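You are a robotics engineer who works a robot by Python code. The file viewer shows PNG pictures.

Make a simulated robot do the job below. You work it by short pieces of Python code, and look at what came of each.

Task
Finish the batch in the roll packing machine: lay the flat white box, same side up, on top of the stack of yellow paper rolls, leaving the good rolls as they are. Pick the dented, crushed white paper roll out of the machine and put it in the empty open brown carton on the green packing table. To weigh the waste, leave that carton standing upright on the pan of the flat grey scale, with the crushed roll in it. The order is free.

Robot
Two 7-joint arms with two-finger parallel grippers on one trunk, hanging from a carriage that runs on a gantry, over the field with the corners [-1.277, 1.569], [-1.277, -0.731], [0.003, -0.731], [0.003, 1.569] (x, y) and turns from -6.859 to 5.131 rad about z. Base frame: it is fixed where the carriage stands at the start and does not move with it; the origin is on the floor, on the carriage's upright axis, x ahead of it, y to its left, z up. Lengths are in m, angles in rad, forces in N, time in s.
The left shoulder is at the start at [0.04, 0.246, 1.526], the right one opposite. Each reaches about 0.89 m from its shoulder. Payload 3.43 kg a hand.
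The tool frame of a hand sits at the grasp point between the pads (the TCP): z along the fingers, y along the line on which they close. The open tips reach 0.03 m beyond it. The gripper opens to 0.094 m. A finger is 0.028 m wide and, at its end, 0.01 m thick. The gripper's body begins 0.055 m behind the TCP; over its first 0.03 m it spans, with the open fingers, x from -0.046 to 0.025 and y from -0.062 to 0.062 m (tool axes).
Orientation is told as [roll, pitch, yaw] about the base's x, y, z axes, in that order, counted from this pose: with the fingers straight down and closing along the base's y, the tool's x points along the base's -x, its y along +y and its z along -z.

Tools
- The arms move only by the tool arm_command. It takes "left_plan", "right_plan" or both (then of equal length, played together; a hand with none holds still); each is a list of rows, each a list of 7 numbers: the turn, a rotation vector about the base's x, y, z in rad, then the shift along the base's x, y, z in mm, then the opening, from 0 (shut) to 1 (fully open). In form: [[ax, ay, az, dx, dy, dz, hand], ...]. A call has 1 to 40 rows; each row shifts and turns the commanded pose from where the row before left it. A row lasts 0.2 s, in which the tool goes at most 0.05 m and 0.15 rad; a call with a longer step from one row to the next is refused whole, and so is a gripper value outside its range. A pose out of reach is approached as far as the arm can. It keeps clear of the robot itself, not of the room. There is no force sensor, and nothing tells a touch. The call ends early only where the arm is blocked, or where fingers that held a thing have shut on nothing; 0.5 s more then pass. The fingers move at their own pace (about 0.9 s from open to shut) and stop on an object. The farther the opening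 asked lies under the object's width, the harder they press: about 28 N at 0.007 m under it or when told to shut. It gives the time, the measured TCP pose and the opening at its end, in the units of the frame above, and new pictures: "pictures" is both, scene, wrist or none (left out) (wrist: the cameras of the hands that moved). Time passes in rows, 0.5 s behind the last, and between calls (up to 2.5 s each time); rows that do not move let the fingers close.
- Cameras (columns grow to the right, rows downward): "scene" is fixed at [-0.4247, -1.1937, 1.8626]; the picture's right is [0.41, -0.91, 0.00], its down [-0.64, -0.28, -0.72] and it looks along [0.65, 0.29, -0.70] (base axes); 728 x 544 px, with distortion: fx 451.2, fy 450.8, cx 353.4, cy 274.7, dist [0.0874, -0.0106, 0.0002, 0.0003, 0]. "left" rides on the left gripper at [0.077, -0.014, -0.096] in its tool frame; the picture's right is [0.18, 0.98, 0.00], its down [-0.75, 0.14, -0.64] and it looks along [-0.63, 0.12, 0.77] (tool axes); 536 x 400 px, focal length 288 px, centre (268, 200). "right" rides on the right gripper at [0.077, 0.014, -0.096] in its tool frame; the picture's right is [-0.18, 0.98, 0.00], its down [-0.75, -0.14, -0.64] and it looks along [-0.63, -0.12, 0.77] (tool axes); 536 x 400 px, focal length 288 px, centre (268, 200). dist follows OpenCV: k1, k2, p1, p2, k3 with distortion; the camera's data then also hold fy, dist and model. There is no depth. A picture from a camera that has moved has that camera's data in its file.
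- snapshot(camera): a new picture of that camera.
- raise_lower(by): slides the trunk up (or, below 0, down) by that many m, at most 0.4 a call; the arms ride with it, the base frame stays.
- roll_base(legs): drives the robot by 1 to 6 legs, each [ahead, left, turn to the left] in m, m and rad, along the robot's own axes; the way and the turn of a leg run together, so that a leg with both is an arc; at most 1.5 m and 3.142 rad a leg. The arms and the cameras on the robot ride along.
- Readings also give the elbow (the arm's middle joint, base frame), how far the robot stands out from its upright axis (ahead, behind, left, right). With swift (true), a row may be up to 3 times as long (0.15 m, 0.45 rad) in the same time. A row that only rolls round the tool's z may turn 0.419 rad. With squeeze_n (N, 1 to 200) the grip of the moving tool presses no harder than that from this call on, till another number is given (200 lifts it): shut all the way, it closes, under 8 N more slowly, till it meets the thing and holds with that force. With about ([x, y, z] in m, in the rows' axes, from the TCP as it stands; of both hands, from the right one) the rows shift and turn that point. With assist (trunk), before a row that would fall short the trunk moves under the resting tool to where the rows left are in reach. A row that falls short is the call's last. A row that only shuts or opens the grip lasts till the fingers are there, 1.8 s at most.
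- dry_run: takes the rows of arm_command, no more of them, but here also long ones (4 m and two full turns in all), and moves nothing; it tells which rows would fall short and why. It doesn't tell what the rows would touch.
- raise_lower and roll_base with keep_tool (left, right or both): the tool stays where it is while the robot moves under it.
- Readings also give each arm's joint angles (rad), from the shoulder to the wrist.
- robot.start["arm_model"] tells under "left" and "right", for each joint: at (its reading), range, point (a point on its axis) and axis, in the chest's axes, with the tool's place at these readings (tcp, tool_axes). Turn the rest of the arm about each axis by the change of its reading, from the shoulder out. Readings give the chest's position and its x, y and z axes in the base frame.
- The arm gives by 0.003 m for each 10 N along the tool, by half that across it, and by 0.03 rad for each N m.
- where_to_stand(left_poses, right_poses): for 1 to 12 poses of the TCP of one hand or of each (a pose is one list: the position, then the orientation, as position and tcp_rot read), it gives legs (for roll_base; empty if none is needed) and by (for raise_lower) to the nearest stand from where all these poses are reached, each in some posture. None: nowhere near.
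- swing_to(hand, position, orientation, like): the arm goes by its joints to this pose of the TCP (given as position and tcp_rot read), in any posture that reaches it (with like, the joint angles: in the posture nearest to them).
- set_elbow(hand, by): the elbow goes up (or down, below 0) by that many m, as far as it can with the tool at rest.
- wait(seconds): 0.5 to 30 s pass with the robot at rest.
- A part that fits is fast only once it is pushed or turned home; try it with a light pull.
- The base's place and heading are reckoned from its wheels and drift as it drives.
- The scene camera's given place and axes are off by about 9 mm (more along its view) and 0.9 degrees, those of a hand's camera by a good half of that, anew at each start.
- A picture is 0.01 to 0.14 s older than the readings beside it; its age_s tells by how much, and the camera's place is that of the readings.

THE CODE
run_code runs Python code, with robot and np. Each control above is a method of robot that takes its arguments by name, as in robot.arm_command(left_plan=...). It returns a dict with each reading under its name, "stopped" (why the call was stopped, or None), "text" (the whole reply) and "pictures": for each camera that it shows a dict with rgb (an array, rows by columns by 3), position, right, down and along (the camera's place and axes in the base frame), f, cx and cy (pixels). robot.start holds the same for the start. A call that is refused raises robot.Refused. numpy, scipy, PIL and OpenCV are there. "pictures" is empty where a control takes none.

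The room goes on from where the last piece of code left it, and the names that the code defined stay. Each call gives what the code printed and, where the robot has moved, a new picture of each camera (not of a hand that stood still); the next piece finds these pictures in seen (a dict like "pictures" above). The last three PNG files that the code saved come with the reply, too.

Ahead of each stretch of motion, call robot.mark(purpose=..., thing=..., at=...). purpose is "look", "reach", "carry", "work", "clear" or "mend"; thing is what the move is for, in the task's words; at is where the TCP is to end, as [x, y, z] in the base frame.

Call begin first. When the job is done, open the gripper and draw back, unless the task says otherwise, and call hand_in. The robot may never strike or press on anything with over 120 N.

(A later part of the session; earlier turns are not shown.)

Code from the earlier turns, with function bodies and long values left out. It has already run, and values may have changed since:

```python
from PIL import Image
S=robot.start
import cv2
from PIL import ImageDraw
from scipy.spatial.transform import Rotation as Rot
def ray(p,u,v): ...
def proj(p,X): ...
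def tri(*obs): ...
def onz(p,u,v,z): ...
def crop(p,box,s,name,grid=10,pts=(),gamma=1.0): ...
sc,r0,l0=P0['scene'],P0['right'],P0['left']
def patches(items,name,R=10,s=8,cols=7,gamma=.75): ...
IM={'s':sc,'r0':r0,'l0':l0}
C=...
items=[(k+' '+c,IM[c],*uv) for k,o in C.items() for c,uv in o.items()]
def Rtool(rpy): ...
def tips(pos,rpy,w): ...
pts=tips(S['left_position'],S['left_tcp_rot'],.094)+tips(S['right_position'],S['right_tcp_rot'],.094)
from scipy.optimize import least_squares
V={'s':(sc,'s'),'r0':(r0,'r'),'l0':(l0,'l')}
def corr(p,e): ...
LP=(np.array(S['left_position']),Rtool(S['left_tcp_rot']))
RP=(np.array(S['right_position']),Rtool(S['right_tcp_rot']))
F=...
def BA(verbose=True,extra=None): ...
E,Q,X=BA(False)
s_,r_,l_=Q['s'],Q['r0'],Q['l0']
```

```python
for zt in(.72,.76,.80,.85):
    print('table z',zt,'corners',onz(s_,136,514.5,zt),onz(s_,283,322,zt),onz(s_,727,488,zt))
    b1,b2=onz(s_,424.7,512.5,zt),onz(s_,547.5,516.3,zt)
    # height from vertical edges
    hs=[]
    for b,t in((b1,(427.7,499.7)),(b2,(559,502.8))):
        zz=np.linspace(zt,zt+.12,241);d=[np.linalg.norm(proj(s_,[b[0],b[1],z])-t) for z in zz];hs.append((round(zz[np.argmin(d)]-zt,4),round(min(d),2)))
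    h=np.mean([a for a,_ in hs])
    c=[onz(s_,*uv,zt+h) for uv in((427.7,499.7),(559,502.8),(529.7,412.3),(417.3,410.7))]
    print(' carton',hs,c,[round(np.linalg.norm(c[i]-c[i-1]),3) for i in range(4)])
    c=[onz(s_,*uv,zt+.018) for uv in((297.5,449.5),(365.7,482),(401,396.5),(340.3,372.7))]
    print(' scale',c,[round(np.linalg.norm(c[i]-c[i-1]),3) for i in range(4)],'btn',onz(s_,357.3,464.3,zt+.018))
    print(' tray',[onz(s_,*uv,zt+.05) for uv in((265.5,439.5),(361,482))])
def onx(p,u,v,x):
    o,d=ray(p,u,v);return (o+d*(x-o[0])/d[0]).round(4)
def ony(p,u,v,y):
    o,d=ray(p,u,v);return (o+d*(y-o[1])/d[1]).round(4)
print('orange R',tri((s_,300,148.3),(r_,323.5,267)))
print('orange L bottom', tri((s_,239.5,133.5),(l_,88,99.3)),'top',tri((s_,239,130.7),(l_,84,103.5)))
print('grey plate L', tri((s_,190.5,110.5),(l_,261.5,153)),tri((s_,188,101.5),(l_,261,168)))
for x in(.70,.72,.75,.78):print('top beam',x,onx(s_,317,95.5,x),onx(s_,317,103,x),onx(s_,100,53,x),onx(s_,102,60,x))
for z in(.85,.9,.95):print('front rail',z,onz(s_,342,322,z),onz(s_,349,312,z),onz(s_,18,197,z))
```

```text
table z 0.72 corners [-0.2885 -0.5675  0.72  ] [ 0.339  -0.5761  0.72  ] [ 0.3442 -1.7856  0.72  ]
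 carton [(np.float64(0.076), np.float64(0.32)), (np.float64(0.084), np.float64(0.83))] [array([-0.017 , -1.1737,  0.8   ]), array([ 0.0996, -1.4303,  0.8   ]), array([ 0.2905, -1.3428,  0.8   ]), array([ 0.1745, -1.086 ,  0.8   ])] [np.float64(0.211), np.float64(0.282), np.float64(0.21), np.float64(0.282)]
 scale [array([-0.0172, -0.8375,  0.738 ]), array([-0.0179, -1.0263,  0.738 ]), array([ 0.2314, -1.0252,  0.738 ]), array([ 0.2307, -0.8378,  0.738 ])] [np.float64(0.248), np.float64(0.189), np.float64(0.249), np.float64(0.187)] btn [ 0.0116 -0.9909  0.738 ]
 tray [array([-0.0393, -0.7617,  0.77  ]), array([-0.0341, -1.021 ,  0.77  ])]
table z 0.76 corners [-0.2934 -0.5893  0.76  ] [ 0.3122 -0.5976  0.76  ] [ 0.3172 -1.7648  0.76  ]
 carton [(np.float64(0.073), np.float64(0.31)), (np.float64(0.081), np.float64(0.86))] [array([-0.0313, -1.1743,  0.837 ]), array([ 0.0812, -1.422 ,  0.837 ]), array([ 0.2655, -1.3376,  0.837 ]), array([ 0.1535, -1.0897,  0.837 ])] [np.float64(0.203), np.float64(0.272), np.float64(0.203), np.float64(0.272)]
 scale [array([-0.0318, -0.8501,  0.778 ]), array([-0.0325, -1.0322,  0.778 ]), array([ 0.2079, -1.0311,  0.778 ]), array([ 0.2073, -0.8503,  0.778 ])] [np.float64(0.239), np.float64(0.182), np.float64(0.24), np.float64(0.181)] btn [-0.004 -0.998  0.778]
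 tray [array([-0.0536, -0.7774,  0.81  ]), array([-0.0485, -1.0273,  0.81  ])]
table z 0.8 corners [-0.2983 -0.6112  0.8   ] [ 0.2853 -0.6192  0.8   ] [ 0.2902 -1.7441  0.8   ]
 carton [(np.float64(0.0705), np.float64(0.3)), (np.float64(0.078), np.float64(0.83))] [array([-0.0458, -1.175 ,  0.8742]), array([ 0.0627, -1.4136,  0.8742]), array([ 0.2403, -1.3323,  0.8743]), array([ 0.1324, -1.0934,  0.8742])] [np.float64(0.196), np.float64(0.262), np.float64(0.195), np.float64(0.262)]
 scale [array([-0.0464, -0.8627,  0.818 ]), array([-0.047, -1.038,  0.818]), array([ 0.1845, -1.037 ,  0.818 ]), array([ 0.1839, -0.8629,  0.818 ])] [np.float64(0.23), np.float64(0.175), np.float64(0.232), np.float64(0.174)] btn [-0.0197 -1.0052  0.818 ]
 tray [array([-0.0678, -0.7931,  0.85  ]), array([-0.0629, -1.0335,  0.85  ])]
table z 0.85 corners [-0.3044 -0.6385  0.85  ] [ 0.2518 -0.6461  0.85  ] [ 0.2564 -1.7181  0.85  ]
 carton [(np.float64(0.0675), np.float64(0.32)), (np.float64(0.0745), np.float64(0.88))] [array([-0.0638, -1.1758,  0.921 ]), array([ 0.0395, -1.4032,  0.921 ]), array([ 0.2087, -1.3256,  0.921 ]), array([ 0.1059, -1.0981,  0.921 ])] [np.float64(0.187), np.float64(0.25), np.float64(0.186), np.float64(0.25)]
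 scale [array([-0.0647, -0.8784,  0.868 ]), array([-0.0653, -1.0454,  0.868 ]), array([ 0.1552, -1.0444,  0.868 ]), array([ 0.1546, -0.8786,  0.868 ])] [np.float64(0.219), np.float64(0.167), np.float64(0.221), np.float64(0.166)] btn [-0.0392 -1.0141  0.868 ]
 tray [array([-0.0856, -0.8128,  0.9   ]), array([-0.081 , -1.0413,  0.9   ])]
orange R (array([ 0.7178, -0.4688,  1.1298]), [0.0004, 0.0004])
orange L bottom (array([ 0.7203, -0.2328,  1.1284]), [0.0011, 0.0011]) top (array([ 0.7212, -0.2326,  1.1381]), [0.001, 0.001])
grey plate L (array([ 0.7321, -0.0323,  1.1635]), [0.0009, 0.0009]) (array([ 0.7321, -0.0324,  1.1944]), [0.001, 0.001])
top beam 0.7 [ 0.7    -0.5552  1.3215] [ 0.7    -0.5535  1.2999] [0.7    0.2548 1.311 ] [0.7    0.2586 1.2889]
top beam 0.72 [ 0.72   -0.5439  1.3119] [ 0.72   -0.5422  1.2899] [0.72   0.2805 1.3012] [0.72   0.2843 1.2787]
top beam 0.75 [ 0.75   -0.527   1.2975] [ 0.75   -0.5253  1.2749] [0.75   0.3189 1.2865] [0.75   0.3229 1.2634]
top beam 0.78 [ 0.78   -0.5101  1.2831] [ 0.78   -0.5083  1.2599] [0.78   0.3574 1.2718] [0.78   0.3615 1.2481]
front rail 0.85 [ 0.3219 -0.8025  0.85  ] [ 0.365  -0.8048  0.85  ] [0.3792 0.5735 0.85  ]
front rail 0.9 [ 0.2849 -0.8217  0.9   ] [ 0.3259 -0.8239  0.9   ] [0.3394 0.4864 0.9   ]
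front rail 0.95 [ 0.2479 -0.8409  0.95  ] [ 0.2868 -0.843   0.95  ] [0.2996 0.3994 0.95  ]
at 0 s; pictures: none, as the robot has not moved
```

```python
def totool(P,X): return (P[1].T@(np.array(X)-P[0])).round(4)
print('finger outer profile',[totool(LP,onx(l_,*uv,LP[0][0]-.0133)) for uv in((186,115),(177,112.5),(167,113.5),(160,122),(152,136),(135,139),(115,167),(87,203))])
print('rail ends',[totool(LP,onx(l_,*uv,LP[0][0]-.025)) for uv in((110,224),(490,285),(65,285),(512,330),(65,310),(490,345))])
# chute plane
print('chute far edge',[ (ony(s_,*uv,y)) for uv,y in(((200,178.5),-.115),((222,187),-.21))])
def line3(a,b):
    # each: (pic,uv1,uv2) -> 3D line as point,dir
    N=[];D=[]
    for p,u1,u2 in(a,b):
        o,d1=ray(p,*u1);_,d2=ray(p,*u2);n=np.cross(d1,d2);n/=np.linalg.norm(n);N.append(n);D.append(n@o)
    d=np.cross(*N);d/=np.linalg.norm(d)
    return np.linalg.solve(np.array(N+[d]),np.array(D+[0])),d
p0,d=line3((s_,(160,162),(225,188.3)),(r_,(450,141),(535,133)))
print([ (p0+d*(y-p0[1])/d[1]).round(4) for y in(-.1,-.15,-.2,-.25)])
print('white roll far top',tri((s_,229,191),(r_,439,139)),'near top',tri((s_,222.5,203.5),(r_,439,106)))
print('air fitting',tri((s_,247,240.5),(r_,356,53)),'hose',tri((s_,221,213),(r_,440,96)),tri((s_,226,222),(r_,413,75)))
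print('far row far top',tri((s_,292,202),(r_,320,178)),'near row near top',tri((s_,272.5,223.3),(r_,316,118.5)))
crop(sc,(190,170,300,280),10,'a.png',gamma=.7)
AM=S['arm_model']
def fk(side,q,pts=False):
    m=AM[side];R=np.eye(3);t=np.zeros(3);J=[]
    for i in range(7):
        a=np.array(m['axis'][i]);p=np.array(m['point'][i]);J.append(R@p+t)
        Ri=Rot.from_rotvec(a/np.linalg.norm(a)*(q[i]-m['at'][i])).as_matrix()
        t=R@(p-Ri@p)+t;R=R@Ri
    T=R@np.array(m['tcp'])+t;RR=R@np.array(m['tool_axes']).T
    return (T,RR,np.array(J)) if pts else (T,RR)
def ik(side,pos,R,chest,head=0,q0=None,w=.01):
    m=AM[side];lo,hi=np.array(m['range']).T
    H=Rot.from_euler('z',head).as_matrix();p=H.T@(np.array(pos)-chest);Rr=H.T@R
    q0=np.clip(m['at'] if q0 is None else q0,lo+.01,hi-.01)
    def f(q):
        T,RR=fk(side,q);return np.r_[(T-p)*10,Rot.from_matrix(RR@Rr.T).as_rotvec()*2,w*((q-(lo+hi)/2)/((hi-lo)/2))**3]
    o=least_squares(f,q0,bounds=(lo,hi),max_nfev=60)
    T,RR,J=fk(side,o.x,True)
    return o.x,np.linalg.norm(f(o.x)[:6]),np.min(np.minimum(o.x-lo,hi-o.x)),(J@H.T+chest)
def Rlevel(pitch,camy,yaw=0):
    z=np.array([np.cos(pitch),0,-np.sin(pitch)]);x=np.array([0,camy,0.]);R=np.c_[x,np.cross(z,x),z]
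    return Rot.from_euler('z',yaw).as_matrix()@R
def rpy(R): return Rot.from_matrix(R@np.diag([-1,1,-1.])).as_euler('xyz')
for side,by in(('left',0),('left',-.3),('left',-.5),('left',-.7),('right',0)):
  for cz in(1.526,1.38):
    for camy in(1,-1):
        out=[]
        q=None
        for pos in((.62,-.176,1.08),(.695,-.176,1.07),(.53,-.385,.99),(.47,-.385,1.0)):
            q,e,mg,J=ik(side,pos,Rlevel(.1,camy),np.array([0,by,cz]),0,q);out.append((round(e,2),round(mg,2)))
        print(side,by,cz,camy,np.array(out).tolist(),q.round(2),J[3].round(2))
```

```text
finger outer profile [array([ 0.0132, -0.0469,  0.0308]), array([ 0.0132, -0.0512,  0.0318]), array([ 0.0132, -0.0552,  0.029 ]), array([ 0.0132, -0.0558,  0.0196]), array([ 0.0132, -0.0553,  0.0067]), array([ 0.0132, -0.0605,  0.0024]), array([ 0.0133, -0.0603, -0.0175]), array([ 0.0133, -0.0608, -0.0364])]
rail ends [array([ 0.0251, -0.0456, -0.0539]), array([ 0.0252,  0.0468, -0.0585]), array([ 0.0251, -0.0471, -0.0698]), array([ 0.0252,  0.0444, -0.07  ]), array([ 0.0251, -0.0447, -0.0744]), array([ 0.0252,  0.0365, -0.0738])]
chute far edge [array([ 0.6067, -0.115 ,  0.9881]), array([ 0.6015, -0.21  ,  0.9825])]
[array([ 0.6123, -0.1   ,  0.9859]), array([ 0.6129, -0.15  ,  0.9788]), array([ 0.6135, -0.2   ,  0.9717]), array([ 0.6141, -0.25  ,  0.9645])]
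white roll far top (array([ 0.6031, -0.2365,  0.9729]), [0.0009, 0.0009]) near top (array([ 0.5517, -0.2394,  0.954 ]), [0.0012, 0.0012])
air fitting (array([ 0.4656, -0.3725,  0.8977]), [0.0117, 0.0117]) hose (array([ 0.5593, -0.2134,  0.9009]), [0.0014, 0.0014]) (array([ 0.5064, -0.2753,  0.9175]), [0.0028, 0.0028])
far row far top (array([ 0.6691, -0.4451,  0.9457]), [0.0004, 0.0004]) near row near top (array([ 0.5417, -0.4434,  0.9411]), [0.0005, 0.0005])
left 0 1.526 1 [[0.22, 0.0], [0.57, 0.0], [1.62, 0.0], [1.49, 0.0]] [ 0.66 -0.4  -1.97  0.73  0.62 -0.77 -0.29] [0.22 0.09 1.28]
left 0 1.526 -1 [[0.28, 0.0], [0.62, 0.0], [1.62, 0.0], [1.49, 0.0]] [ 0.66 -0.4  -1.97  0.73  0.62 -0.77  2.85] [0.22 0.09 1.28]
left 0 1.38 1 [[0.0, 0.13], [0.02, 0.0], [1.18, 0.0], [1.13, 0.0]] [ 0.88 -0.4  -1.95  0.99  0.64 -1.04 -0.35] [0.26 0.09 1.18]
left 0 1.38 -1 [[0.0, 0.06], [0.06, 0.0], [1.18, 0.0], [1.13, 0.0]] [ 0.88 -0.4  -1.95  0.98  0.65 -1.04  2.79] [0.26 0.09 1.18]
left -0.3 1.526 1 [[0.0, 0.39], [0.0, 0.59], [0.0, 0.07], [0.0, 0.08]] [ 0.43 -0.32 -2.08  0.39  1.24 -0.77 -0.43] [ 0.16 -0.19  1.23]
left -0.3 1.526 -1 [[0.0, 0.48], [0.0, 0.43], [0.13, 0.0], [0.0, 0.01]] [ 0.06 -0.39 -0.74  0.73  0.9   0.43  1.81] [ 0.08 -0.2   1.22]
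left -0.3 1.38 1 [[0.0, 0.29], [0.0, 0.66], [0.0, 0.27], [0.0, 0.23]] [ 0.03 -0.17 -1.05  1.42  1.06 -0.05 -1.61] [ 0.07 -0.14  1.05]
left -0.3 1.38 -1 [[0.0, 0.6], [0.0, 0.6], [0.0, 0.22], [0.0, 0.22]] [ 0.01 -0.18 -1.03  1.42  1.04 -0.04  1.52] [ 0.06 -0.14  1.05]
left -0.5 1.526 1 [[0.0, 0.64], [0.0, 0.89], [0.0, 0.53], [0.0, 0.57]] [-0.08  0.17 -0.8   1.31  0.81  0.17 -1.21] [ 0.03 -0.22  1.19]
left -0.5 1.526 -1 [[0.0, 0.46], [0.0, 0.6], [0.0, 0.47], [0.0, 0.53]] [-0.13  0.13 -0.7   1.33  0.72  0.21  1.86] [ 0.02 -0.23  1.19]
left -0.5 1.38 1 [[0.0, 0.74], [0.0, 0.97], [0.0, 0.5], [0.0, 0.64]] [-0.16  0.29 -0.79  1.88  0.82 -0.16 -1.5 ] [ 0.01 -0.18  1.05]
left -0.5 1.38 -1 [[0.0, 0.71], [0.0, 0.67], [0.0, 0.64], [0.0, 0.63]] [-0.18  0.27 -0.75  1.88  0.78 -0.14  1.62] [ 0.   -0.19  1.05]
left -0.7 1.526 1 [[0.0, 0.93], [0.0, 0.41], [0.0, 0.86], [0.0, 0.8]] [-0.18  0.53 -0.61  1.4   0.66  0.21 -0.94] [ 0.01 -0.3   1.22]
left -0.7 1.526 -1 [[0.0, 0.65], [0.0, 0.38], [0.0, 0.63], [0.0, 0.67]] [-0.3   0.27 -0.16  1.44  0.22  0.32  1.88] [-0.03 -0.37  1.2 ]
left -0.7 1.38 1 [[0.0, 1.04], [0.0, 1.15], [0.0, 0.74], [0.0, 0.58]] [-0.23  0.85 -0.66  1.94  0.77 -0.18 -0.97] [ 0.01 -0.21  1.14]
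left -0.7 1.38 -1 [[0.0, 0.66], [0.0, 0.73], [0.0, 0.71], [0.0, 0.55]] [-0.44  0.47 -0.17  1.96  0.31 -0.07  1.94] [-0.06 -0.31  1.09]
right 0 1.526 1 [[0.0, 0.64], [0.0, 0.5], [0.0, 0.68], [0.0, 0.64]] [-0.3   0.24  0.11  1.39 -0.06  0.37  1.8 ] [-0.03 -0.33  1.2 ]
right 0 1.526 -1 [[1.77, 0.0], [2.06, 0.0], [1.92, 0.0], [1.75, 0.0]] [-1.15  1.88 -0.02  1.98  0.59 -0.36  0.  ] [ 0.15 -0.57  1.54]
right 0 1.38 1 [[0.0, 0.72], [0.0, 0.64], [0.0, 0.77], [0.0, 0.61]] [-0.48  0.53  0.    1.91  0.19 -0.    2.07] [-0.07 -0.42  1.11]
right 0 1.38 -1 [[0.78, 0.0], [1.05, 0.0], [0.91, 0.0], [0.8, 0.0]] [-1.15  1.9  -0.03  2.06  0.91 -0.45 -0.16] [ 0.15 -0.57  1.4 ]
at 0 s; pictures: a.png
```

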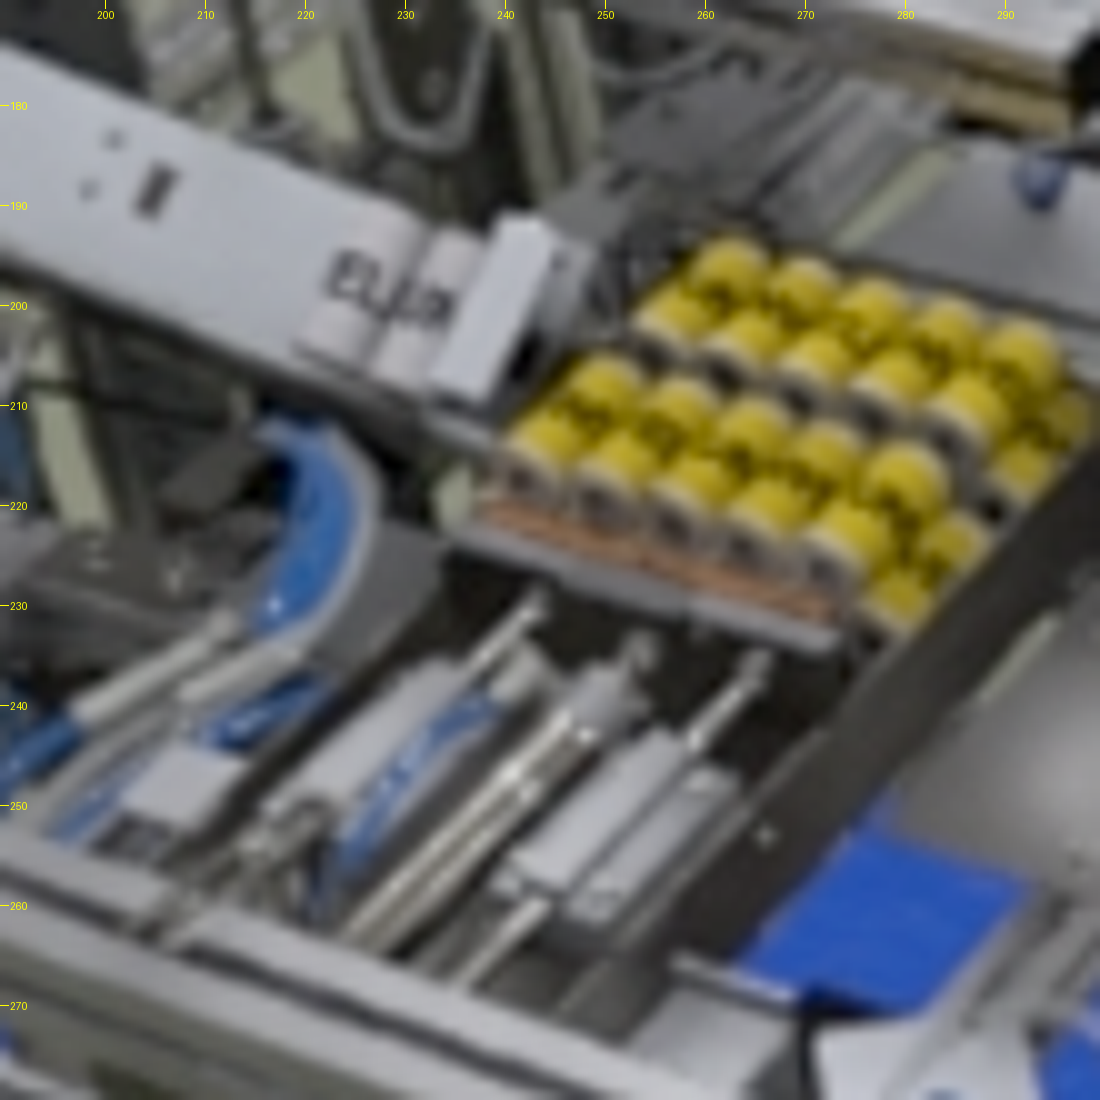

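```python
print('fitting',tri((s_,242.5,235),(r_,355,68)),tri((s_,238.5,239.5),(r_,356,52)))
a,b=onz(r_,254.3,141.3,.917),onz(r_,268,131.7,.917);print('long axis',a,b,np.linalg.norm(a-b),np.degrees(np.arctan2(*(b-a)[[1,0]])))
# outline of the roll's top
g=r0['rgb'].astype(float).mean(2);sub=cv2.resize(g[125:150,248:273],None,fx=8,fy=8,interpolation=cv2.INTER_CUBIC)
m=(sub>135).astype(np.uint8);n,lab=cv2.connectedComponents(m);k=lab[int((140-125)*8),int((257-248)*8)]
cs,_=cv2.findContours((lab==k).astype(np.uint8),cv2.RETR_EXTERNAL,cv2.CHAIN_APPROX_NONE)
W=np.array([onz(r_,248+(u+.5)/8-.5,125+(v+.5)/8-.5,.917)[:2] for u,v in cs[0][:,0]])
print(cv2.fitEllipse((W*1000).astype(np.float32)))
def Rdown(yaw): return Rtool([0,0,np.radians(yaw)])
rng=np.random.default_rng(0)
def best(side,pos,R,ch,head=0,n=6):
    lo,hi=np.array(AM[side]['range']).T;b=None
    for i in range(n):
        q,e,mg,J=ik(side,pos,R,ch,head,None if i==0 else rng.uniform(lo,hi)*.7)
        sc_=mg if e<.01 else -e
        if b is None or sc_>b[0]:b=(sc_,q,J)
    return b
for by in(-.45,-.55,-.65):
  for cz in(1.42,1.33):
    ch=np.array([0,by,cz])
    print(by,cz,[round(float(best('right',p,Rdown(y),ch)[0]),2) for p,y in(((.571,-.549,.9),114),((.571,-.549,1.05),114),((.12,-1.25,.81),114),((.12,-1.25,.81),24),((.025,-1.3,.82),114),((.06,-1.13,.82),24),((.02,-.94,.84),90),((.12,-.8,.84),0))])
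```

```text
fitting (array([ 0.4742, -0.3689,  0.9172]), [0.0015, 0.0015]) (array([ 0.4511, -0.3676,  0.9147]), [0.0005, 0.0005])
long axis [ 0.5779 -0.5642  0.917 ] [ 0.5626 -0.5338  0.917 ] 0.03403307215048325 116.71563106564373
((570.9837646484375, -548.4810791015625), (20.149391174316406, 32.990203857421875), 30.14619255065918)
-0.45 1.42 [0.4, 0.33, 0.31, 0.33, -0.22, 1.0, 0.62, 0.45]
-0.45 1.33 [0.33, 0.33, 0.88, 0.88, 0.61, 0.81, 0.36, 0.17]
-0.55 1.42 [0.22, 0.31, 1.08, 1.08, 0.88, 0.9, 0.46, 0.41]
-0.55 1.33 [0.27, 0.32, 0.89, 0.89, 0.89, 0.63, 0.18, 0.13]
-0.65 1.42 [-0.13, -0.06, 1.02, 1.02, 0.96, 0.67, 0.38, 0.46]
-0.65 1.33 [0.02, -0.02, 0.74, 0.74, 0.8, 0.39, 0.09, 0.17]
at 0 s; pictures: none, as the robot has not moved
```

```python
print('foot',onz(s_,126,375,0.01))
print('side profile',tri((s_,338,276),(r_,84,62)))
print('body',[totool(RP,onx(s_,*uv,RP[0][0]-.025)) for uv in((210.5,103),(211,112),(244,104),(247,121),(243,100))])
crop(sc,(185,20,285,160),8,'a.png',gamma=.6)
im=Image.open('a.png');d=ImageDraw.Draw(im)
for x in(-.046,.025):
  for y in(-.05,.05):
    for z in(-.07,-.11):
        u,v=proj(s_,RP[0]+RP[1]@np.array([x,y,z]));u=(u+.5-185)*8;v=(v+.5-20)*8;d.ellipse([u-3,v-3,u+3,v+3],outline='red')
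im.save('a.png')
def rows_to(p0,R0,h0,way,vs=.04,ws=.13,ease=True,nmin=1):
    """way: list of (pos,R,hand); smooth path through the waypoints"""
    from scipy.interpolate import PchipInterpolator
    from scipy.spatial.transform import Slerp
    Ps=np.array([p0]+[w[0] for w in way],float);Rs=Rot.from_matrix([R0]+[w[1] for w in way]);Hs=[h0]+[w[2] for w in way]
    L=[max(np.linalg.norm(Ps[i+1]-Ps[i])/vs,(Rs[i+1]*Rs[i].inv()).magnitude()/ws,1e-3) for i in range(len(way))]
    T=np.r_[0,np.cumsum(L)];fp=PchipInterpolator(T,Ps);fr=Slerp(T,Rs)
    n=max(nmin,int(np.ceil(T[-1]))+(1 if ease else 0))
    while True:
        w=np.ones(n)
        if ease and n>2: w[0]=w[-1]=.5
        t=np.clip(np.r_[0,np.cumsum(w)]/w.sum()*T[-1],0,T[-1])
        P=fp(t);R=fr(t);H=np.interp(t,T,Hs)
        rows=[[*(R[i+1]*R[i].inv()).as_rotvec(),*((P[i+1]-P[i])*1000),H[i+1]] for i in range(n)]
        A=np.array(rows)
        if np.linalg.norm(A[:,3:6],axis=1).max()<49 and np.linalg.norm(A[:,:3],axis=1).max()<.148: return A.round(5).tolist()
        n+=1
PITCH=.08
Rb=Rlevel(PITCH,1)
pre=np.array([.625,-.176,1.075])
rows=rows_to(RP[0],RP[1],1,[(pre,Rb,.4)],ws=.14)
print(len(rows));print(robot.dry_run(right_plan=rows)['text'])
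full=rows+[[0,0,0,80,0,-6,.4],[0,0,0,-170,0,15,0],[0,0,0,0,-209,0,0],[0,0,0,0,0,-98,0],[0,0,0,-60,0,5,.3]]
o=robot.dry_run(right_plan=full);print(o)
```

```text
foot [0.2383 0.3119 0.01  ]
side profile (array([ 0.3745, -0.7693,  0.9781]), [0.0012, 0.0012])
body [array([ 0.0252,  0.0448, -0.0831]), array([ 0.0252,  0.0499, -0.0611]), array([ 0.0251, -0.0495, -0.0987]), array([ 0.0251, -0.0489, -0.0597]), array([ 0.0252, -0.0489, -0.1074])]
16
right hand would fall short: row 10, 11, 12, 13, 14, 15, 16 (row 10: joint 1, 7 at its end (1 is at the shoulder); short by 0.012 m and 0.052 rad; another posture of the arm reaches the last pose; with assist the robot looks for a place from which the rows are in reach)
{'stopped': None, 'text': 'right hand would fall short: row 10, 11, 12, 13, 14, 15, 16, 17, 18, 19, 20, 21 (row 10: joint 1, 7 at its end (1 is at the shoulder); short by 0.012 m and 0.052 rad; another posture of the arm reaches the last pose; with assist the robot looks for a place from which the rows are in reach)', 'right hand would fall short': 'row 10, 11, 12, 13, 14, 15, 16, 17, 18, 19, 20, 21 (row 10: joint 1, 7 at its end (1 is at the shoulder); short by 0.012 m and 0.052 rad; another posture of the arm reaches the last pose; with assist the robot looks for a place from which the rows are in reach)', 'pictures': {}}
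at 0 s; pictures: scene, a.png
```

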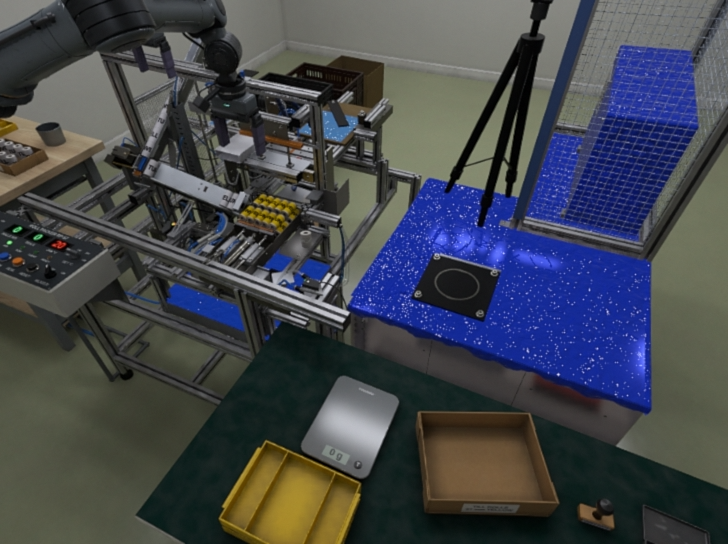

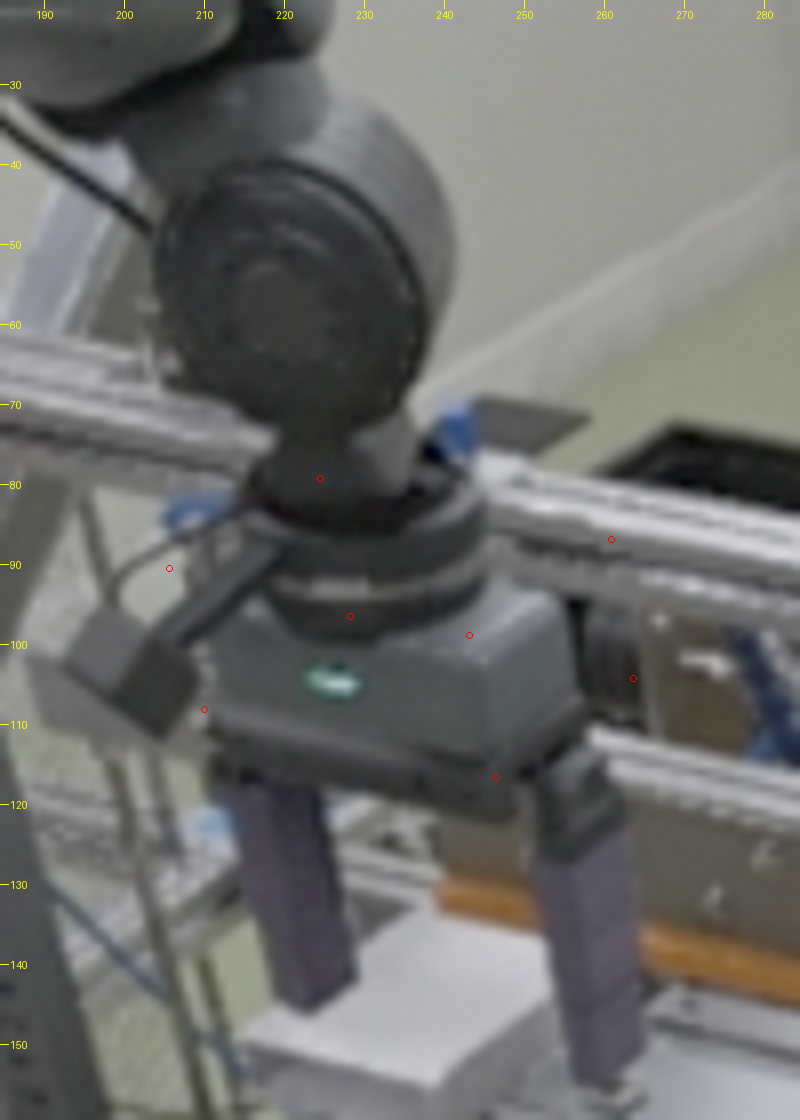

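```python
for z in(.97,.98,.99):print('front rail',z,onz(s_,342,322,z),onz(s_,349,312,z),onz(s_,209,260,z))
print('side profile',tri((s_,328.5,273),(r_,108,57)), 'leg top',onx(s_,80,303,.24))
PITCH=.12
Rb=Rlevel(PITCH,-1)
pre=np.array([.625,-.176,1.082])
rows=rows_to(RP[0],RP[1],1,[(pre,Rb,.5)],ws=.14)
full=rows+[[0,0,0,75,0,-9,.5],[0,0,0,-165,0,15,0],[0,0,0,0,-209,0,0],[0,0,0,0,0,-95,0],[0,0,0,-35,0,5,.3]]
print(len(rows),robot.dry_run(right_plan=full)['text'])
def family(side,pos,R,ch,head=0,n=40):
    lo,hi=np.array(AM[side]['range']).T;out=[]
    for i in range(n):
        q,e,mg,J=ik(side,pos,R,ch,head,rng.uniform(lo,hi),w=1e-5)
        if e<.005: out.append((q,mg,J))
    return sorted(out,key=lambda a:a[2][3][1])
def raild(J):
    d=[]
    for a,b in((J[3],J[4]),(J[4],J[5])):
        P=a+(b-a)*np.linspace(0,1,30)[:,None]
        dx=np.maximum(np.maximum(.222-P[:,0],P[:,0]-.265),0);dz=np.maximum(P[:,2]-.982,0);d.append(np.hypot(dx,dz).min())
    return np.round(d,3)
ch=np.array([0,0,1.526])
for pos in(pre,(.505,-.385,.997)):
    print(pos)
    for q,mg,J in family('right',pos,Rb,ch,n=24): print(q.round(2),round(mg,2),J[3].round(2),J[4].round(3),raild(J))
```

```text
front rail 0.97 [ 0.2331 -0.8486  0.97  ] [ 0.2711 -0.8506  0.97  ] [ 0.2862 -0.3918  0.97  ]
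front rail 0.98 [ 0.2257 -0.8524  0.98  ] [ 0.2633 -0.8544  0.98  ] [ 0.2782 -0.4008  0.98  ]
front rail 0.99 [ 0.2183 -0.8562  0.99  ] [ 0.2555 -0.8582  0.99  ] [ 0.2702 -0.4097  0.99  ]
side profile (array([ 0.3771, -0.7361,  0.9727]), [0.0007, 0.0007]) leg top [0.24   0.3146 0.5131]
16 right hand would fall short: row 9, 10, 11, 12, 13, 14, 15, 16, 17, 18, 19, 20, 21 (row 9: joint 1, 2 at its end (1 is at the shoulder); short by 0.008 m and 0.035 rad; another posture of the arm reaches the last pose; with assist the robot looks for a place from which the rows are in reach)
[ 0.625 -0.176  1.082]
[ 0.73  0.49 -1.73  1.23  1.   -0.57 -0.5 ] 0.47 [ 0.25 -0.38  1.29] [ 0.369 -0.213  1.092] [0.151 0.151]
[ 0.73  0.49 -1.73  1.23  1.   -0.57 -0.5 ] 0.47 [ 0.25 -0.38  1.29] [ 0.369 -0.213  1.092] [0.151 0.151]
[ 0.75  0.49 -1.76  1.23  1.   -0.59 -0.49] 0.46 [ 0.25 -0.38  1.29] [ 0.369 -0.214  1.092] [0.152 0.152]
[ 0.66  0.49 -1.6   1.24  0.97 -0.51 -0.58] 0.5 [ 0.23 -0.38  1.28] [ 0.366 -0.208  1.092] [0.15 0.15]
[ 0.56  0.47 -1.41  1.25  0.91 -0.41 -0.68] 0.55 [ 0.21 -0.37  1.26] [ 0.363 -0.2    1.094] [0.148 0.148]
[ 1.03  0.41 -2.28  1.21  1.06 -0.89 -0.15] 0.28 [ 0.3  -0.36  1.34] [ 0.387 -0.236  1.101] [0.17 0.17]
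[ 0.37  0.41 -1.06  1.28  0.78 -0.25 -0.9 ] 0.69 [ 0.17 -0.35  1.23] [ 0.359 -0.188  1.099] [0.15 0.15]
[ 1.18  0.32 -2.56  1.22  1.01 -1.08  0.1 ] 0.0 [ 0.33 -0.34  1.38] [ 0.4   -0.244  1.116] [0.191 0.191]
[ 1.18  0.32 -2.57  1.22  1.01 -1.08  0.1 ] 0.0 [ 0.33 -0.34  1.38] [ 0.4   -0.244  1.116] [0.191 0.191]
[ 0.19  0.26 -0.68  1.32  0.57 -0.1  -1.16] 0.66 [ 0.13 -0.32  1.2 ] [ 0.358 -0.179  1.107] [0.152 0.156]
[ 0.15  0.2  -0.57  1.33  0.49 -0.06 -1.24] 0.61 [ 0.12 -0.3   1.2 ] [ 0.358 -0.177  1.11 ] [0.152 0.158]
[ 0.08  0.07 -0.34  1.35  0.32  0.01 -1.43] 0.47 [ 0.1  -0.26  1.19] [ 0.359 -0.176  1.114] [0.154 0.162]
[ 0.06 -0.   -0.23  1.36  0.23  0.03 -1.53] 0.4 [ 0.09 -0.24  1.19] [ 0.359 -0.176  1.116] [0.154 0.164]
[ 0.05 -0.09 -0.11  1.36  0.12  0.04 -1.63] 0.32 [ 0.09 -0.21  1.19] [ 0.359 -0.176  1.117] [0.155 0.165]
[ 0.08 -0.38  0.33  1.36 -0.25  0.02 -2.02] 0.02 [ 0.1  -0.13  1.21] [ 0.359 -0.177  1.115] [0.158 0.163]
(0.505, -0.385, 0.997)
[ 0.41  0.78 -1.63  1.12  1.12 -0.19 -0.28] 0.35 [ 0.14 -0.46  1.28] [ 0.24  -0.399  1.025] [0.043 0.041]
[ 0.29  0.78 -1.39  1.15  1.03 -0.08 -0.38] 0.44 [ 0.12 -0.46  1.28] [ 0.239 -0.391  1.027] [0.045 0.042]
[ 0.61  0.75 -2.03  1.07  1.24 -0.4  -0.13] 0.22 [ 0.18 -0.46  1.3 ] [ 0.244 -0.415  1.024] [0.042 0.041]
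[ 0.67  0.73 -2.17  1.05  1.28 -0.48 -0.08] 0.19 [ 0.19 -0.45  1.3 ] [ 0.247 -0.421  1.025] [0.043 0.042]
[ 0.08  0.72 -0.97  1.21  0.83  0.09 -0.57] 0.63 [ 0.08 -0.45  1.26] [ 0.24  -0.379  1.033] [0.051 0.046]
[ 0.04  0.7  -0.9   1.22  0.79  0.12 -0.61] 0.68 [ 0.07 -0.45  1.25] [ 0.24  -0.377  1.035] [0.053 0.047]
[-0.02  0.67 -0.76  1.24  0.71  0.17 -0.69] 0.76 [ 0.06 -0.44  1.25] [ 0.241 -0.375  1.037] [0.055 0.049]
[-0.08  0.61 -0.6   1.26  0.6   0.23 -0.78] 0.87 [ 0.04 -0.43  1.24] [ 0.242 -0.373  1.041] [0.059 0.05 ]
[-0.14  0.54 -0.43  1.28  0.45  0.28 -0.91] 0.94 [ 0.03 -0.41  1.23] [ 0.244 -0.372  1.045] [0.063 0.053]
[-0.16  0.49 -0.34  1.29  0.37  0.3  -0.98] 0.9 [ 0.02 -0.4   1.22] [ 0.244 -0.372  1.047] [0.065 0.054]
[-0.2   0.32 -0.03  1.31  0.06  0.34 -1.23] 0.72 [ 0.01 -0.35  1.2 ] [ 0.246 -0.376  1.053] [0.071 0.056]
[-0.2   0.23  0.12  1.31 -0.11  0.34 -1.37] 0.63 [ 0.01 -0.33  1.2 ] [ 0.246 -0.38   1.054] [0.072 0.056]
[-0.13  0.03  0.45  1.28 -0.47  0.27 -1.67] 0.43 [ 0.02 -0.27  1.19] [ 0.244 -0.387  1.049] [0.067 0.054]
[-0.06 -0.07  0.65  1.25 -0.66  0.2  -1.83] 0.33 [ 0.04 -0.24  1.19] [ 0.242 -0.389  1.044] [0.062 0.052]
at 0 s; pictures: scene
```

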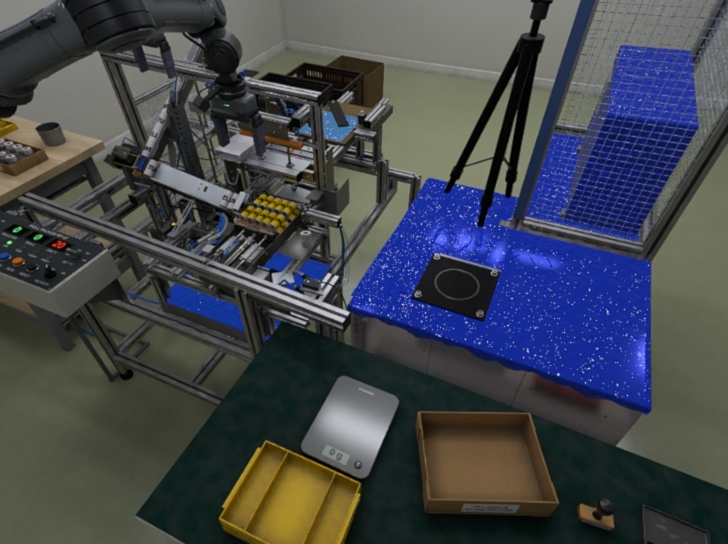

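```python
q0=np.array(S['right_joint angles'])
pre=np.array([.60,-.176,1.09])
for camy,qs in((1,[.1,.15,-.4,1.35,.35,0,1.75]),(-1,[.1,.15,-.4,1.35,.35,0,-1.4])):
    R=Rlevel(.03,camy)
    q,e,mg,J=ik('right',pre,R,ch,0,np.array(qs),w=1e-5);print(camy,q.round(2),e,rpy(R).round(3))
    Rp=RP[1];tot=0
    for t in np.linspace(0,1,11):
        T,RR,J=fk('right',q0+(q-q0)*t,True);tot+=Rot.from_matrix(RR@Rp.T).magnitude();Rp=RR
        print((T+ch).round(3),RR[:,2].round(2),(J[3]+ch).round(2),round(tot,2))
# rows along other paths
for camy in(1,-1):
  R=Rlevel(.03,camy)
  from scipy.spatial.transform import Slerp
  sl=Slerp([0,1],Rot.from_matrix([RP[1],R]))
  for mid,fr in(((.5,-.3,1.15),.2),((.5,-.25,1.12),.1),((.5,-.4,1.12),.3),((.45,-.3,1.1),.3)):
    rows=rows_to(RP[0],RP[1],1,[(mid,sl(fr).as_matrix(),.7),(pre,R,.4)],ws=.14)
    print(camy,mid,len(rows),robot.dry_run(right_plan=rows)['text'][:150])
```

```text
1 [ 0.04  0.14 -0.44  1.4   0.43  0.09  1.78] 4.621713184738866e-08 [ 1.541  0.    -1.571]
[ 0.398 -0.503  1.33 ] [ 0. -0. -1.] [ 0.12 -0.55  1.66] 0.0
[ 0.423 -0.496  1.287] [ 0.16  0.2  -0.97] [ 0.1  -0.57  1.61] 0.27
[ 0.45  -0.484  1.249] [ 0.33  0.35 -0.88] [ 0.08 -0.58  1.55] 0.52
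[ 0.477 -0.468  1.215] [ 0.5   0.45 -0.74] [ 0.06 -0.58  1.48] 0.77
[ 0.503 -0.448  1.185] [ 0.64  0.49 -0.59] [ 0.05 -0.57  1.42] 1.01
[ 0.527 -0.422  1.156] [ 0.76  0.48 -0.43] [ 0.05 -0.54  1.36] 1.23
[ 0.549 -0.39   1.131] [ 0.86  0.43 -0.29] [ 0.05 -0.51  1.31] 1.45
[ 0.567 -0.349  1.11 ] [ 0.93  0.34 -0.17] [ 0.05 -0.46  1.26] 1.65
[ 0.582 -0.3    1.094] [ 0.97  0.23 -0.09] [ 0.06 -0.4   1.23] 1.84
[ 0.593 -0.242  1.087] [ 0.99  0.11 -0.04] [ 0.07 -0.34  1.2 ] 2.02
[ 0.6   -0.176  1.09 ] [ 1.   -0.   -0.03] [ 0.08 -0.28  1.19] 2.18
-1 [ 0.04  0.14 -0.44  1.4   0.43  0.09 -1.36] 1.7518181783216932e-08 [-1.541  0.     1.571]
[ 0.398 -0.503  1.33 ] [ 0. -0. -1.] [ 0.12 -0.55  1.66] 0.0
[ 0.423 -0.496  1.287] [ 0.16  0.2  -0.97] [ 0.1  -0.57  1.61] 0.37
[ 0.45  -0.484  1.249] [ 0.33  0.35 -0.88] [ 0.08 -0.58  1.55] 0.72
[ 0.477 -0.468  1.215] [ 0.5   0.45 -0.74] [ 0.06 -0.58  1.48] 1.05
[ 0.503 -0.448  1.185] [ 0.64  0.49 -0.59] [ 0.05 -0.57  1.42] 1.36
[ 0.527 -0.422  1.156] [ 0.76  0.48 -0.43] [ 0.05 -0.54  1.36] 1.65
[ 0.549 -0.39   1.131] [ 0.86  0.43 -0.29] [ 0.05 -0.51  1.31] 1.92
[ 0.567 -0.349  1.11 ] [ 0.93  0.34 -0.17] [ 0.05 -0.46  1.26] 2.17
[ 0.582 -0.3    1.094] [ 0.97  0.23 -0.09] [ 0.06 -0.4   1.23] 2.41
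[ 0.593 -0.242  1.087] [ 0.99  0.11 -0.04] [ 0.07 -0.34  1.2 ] 2.64
[ 0.6   -0.176  1.09 ] [ 1.   -0.   -0.03] [ 0.08 -0.28  1.19] 2.86
1 (0.5, -0.3, 1.15) 21 right hand would fall short: row 11, 12, 13, 14, 15, 16, 17, 18, 19, 20, 21 (row 11: joint 1, 7 at its end (1 is at the shoulder); short by 0.012 m an
1 (0.5, -0.25, 1.12) 25 right hand would fall short: row 9, 10, 13, 14, 15, 16, 17, 18, 19, 20, 21, 22, 23, 24 (row 9: joint 1, 2 at its end (1 is at the shoulder); short by 
1 (0.5, -0.4, 1.12) 19 right hand would fall short: row 9, 10, 11, 12, 13, 14, 15, 16, 17, 18, 19 (row 9: joint 1 at its end (1 is at the shoulder); short by 0.007 m and 0.0
1 (0.45, -0.3, 1.1) 21 right hand would fall short: row 10, 11, 12, 13, 14, 15, 16, 17, 18, 19, 20, 21 (row 10: joint 1, 2 at its end (1 is at the shoulder); short by 0.011 
-1 (0.5, -0.3, 1.15) 21 right hand would fall short: row 8, 9, 10, 11, 12, 13, 14, 15, 16, 17, 18, 19, 20 (row 8: joint 1, 2 at its end (1 is at the shoulder); short by 0.01 
-1 (0.5, -0.25, 1.12) 25 right hand would fall short: row 8, 9, 10, 11, 12, 13, 14, 15, 16, 17, 18, 19, 20, 21, 22, 23, 24 (row 8: joint 1, 2 at its end (1 is at the shoulder)
-1 (0.5, -0.4, 1.12) 19 right hand would fall short: row 8, 9, 10, 11, 12, 13, 14, 15, 16, 17, 18, 19 (row 8: joint 1, 2 at its end (1 is at the shoulder); short by 0.01 m an
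-1 (0.45, -0.3, 1.1) 21 right hand would fall short: row 8, 9, 10, 11, 12, 13, 14, 15, 16, 17, 18, 19, 20, 21 (row 8: joint 1, 2 at its end (1 is at the shoulder); short by 0
at 0 s; pictures: scene
```

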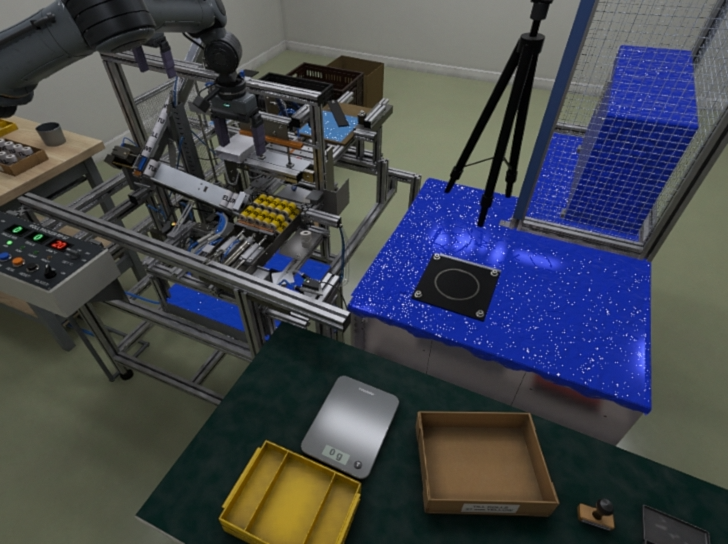

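```python
Rb=Rlevel(.02,-1);pre=np.array([.595,-.176,1.10])
q,e,mg,J=ik('right',pre,Rb,ch,0,np.array([.04,.1,-.35,1.4,.35,.09,-1.4]),w=1e-5)
robot.mark(purpose='reach',thing='flat white box',at=[.70,-.176,1.06])
o=robot.swing_to(hand='right',position=pre.tolist(),orientation=rpy(Rb).tolist(),like=q.tolist())
print(o['text'])
```

```text
clock: 4.4
left_position: [0.6401, -0.0362, 1.3485]
left_tcp_rot: [-0.002, 0.002, -0.001]
left_grip_width: 0.0941
left_joint angles: [1.114, -0.403, -0.166, 0.848, -0.058, -2.0, 0.485]
left_elbow: [0.3307, 0.1089, 1.4156]
right_position: [0.5954, -0.1751, 1.1]
right_tcp_rot: [-1.55, 0.001, 1.568]
right_grip_width: 0.0941
right_joint angles: [0.002, 0.105, -0.38, 1.45, 0.382, 0.089, -1.421]
right_elbow: [0.0711, -0.2726, 1.1852]
trunk travel left (down, up): [-0.679, 0.102]
robot x, y, heading: [-0.0046, 0.0009, 0.0]
stands out: [0.693, 0.094, 0.322, 0.338]
chest position: [-0.0005, -0.0005, 1.5257]
chest axes: [[1.0, 0.0, 0.0001], [0.0, 1.0, 0.0002], [-0.0001, -0.0002, 1.0]]
at 4 s; pictures: scene, right
```

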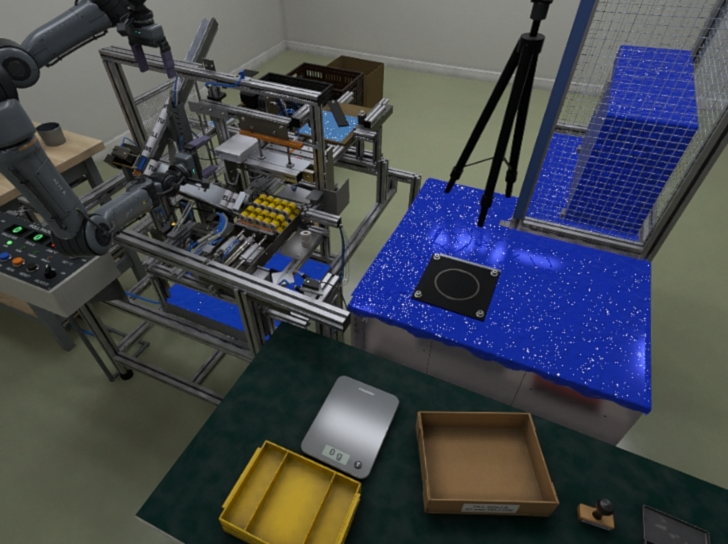

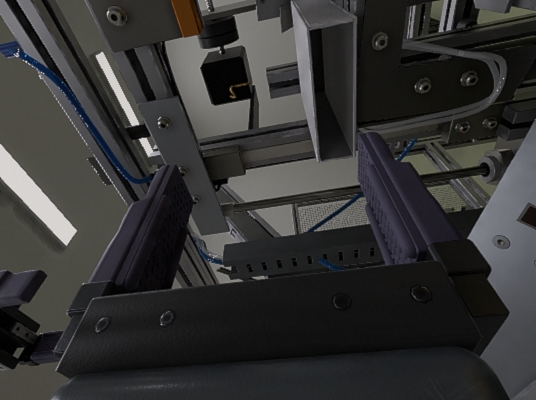

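```python
r1=seen['right'];s1=seen['scene'];r1c=corr(r1,E['r'])
crop(r1c,(260,0,420,180),6,'a.png',pts=[X[k] for k in('bRT','bLT','bRB','bLB')],gamma=.6)
print({k:proj(r1c,X[k]).round(1) for k in('bRT','bLT','bRB','bLB','sc2','sens','cyl')})
crop(corr(s1,E['s']),(60,110,330,290),4.5,'b.png',gamma=.6)
crop(r1c,(440,130,536,280),6,'c.png',pts=[X[k] for k in('sc2','sc1','sens','cyl')],gamma=.6)
```

```text
{'bRT': array([318.6,  26.2]), 'bLT': array([325.1, 162.1]), 'bRB': array([364.3,  16.1]), 'bLB': array([361.1, 155.9]), 'sc2': array([513.4, 243.6]), 'sens': array([563., 224.]), 'cyl': array([492.3, 168.6])}
at 4 s; pictures: a.png, b.png, c.png
```

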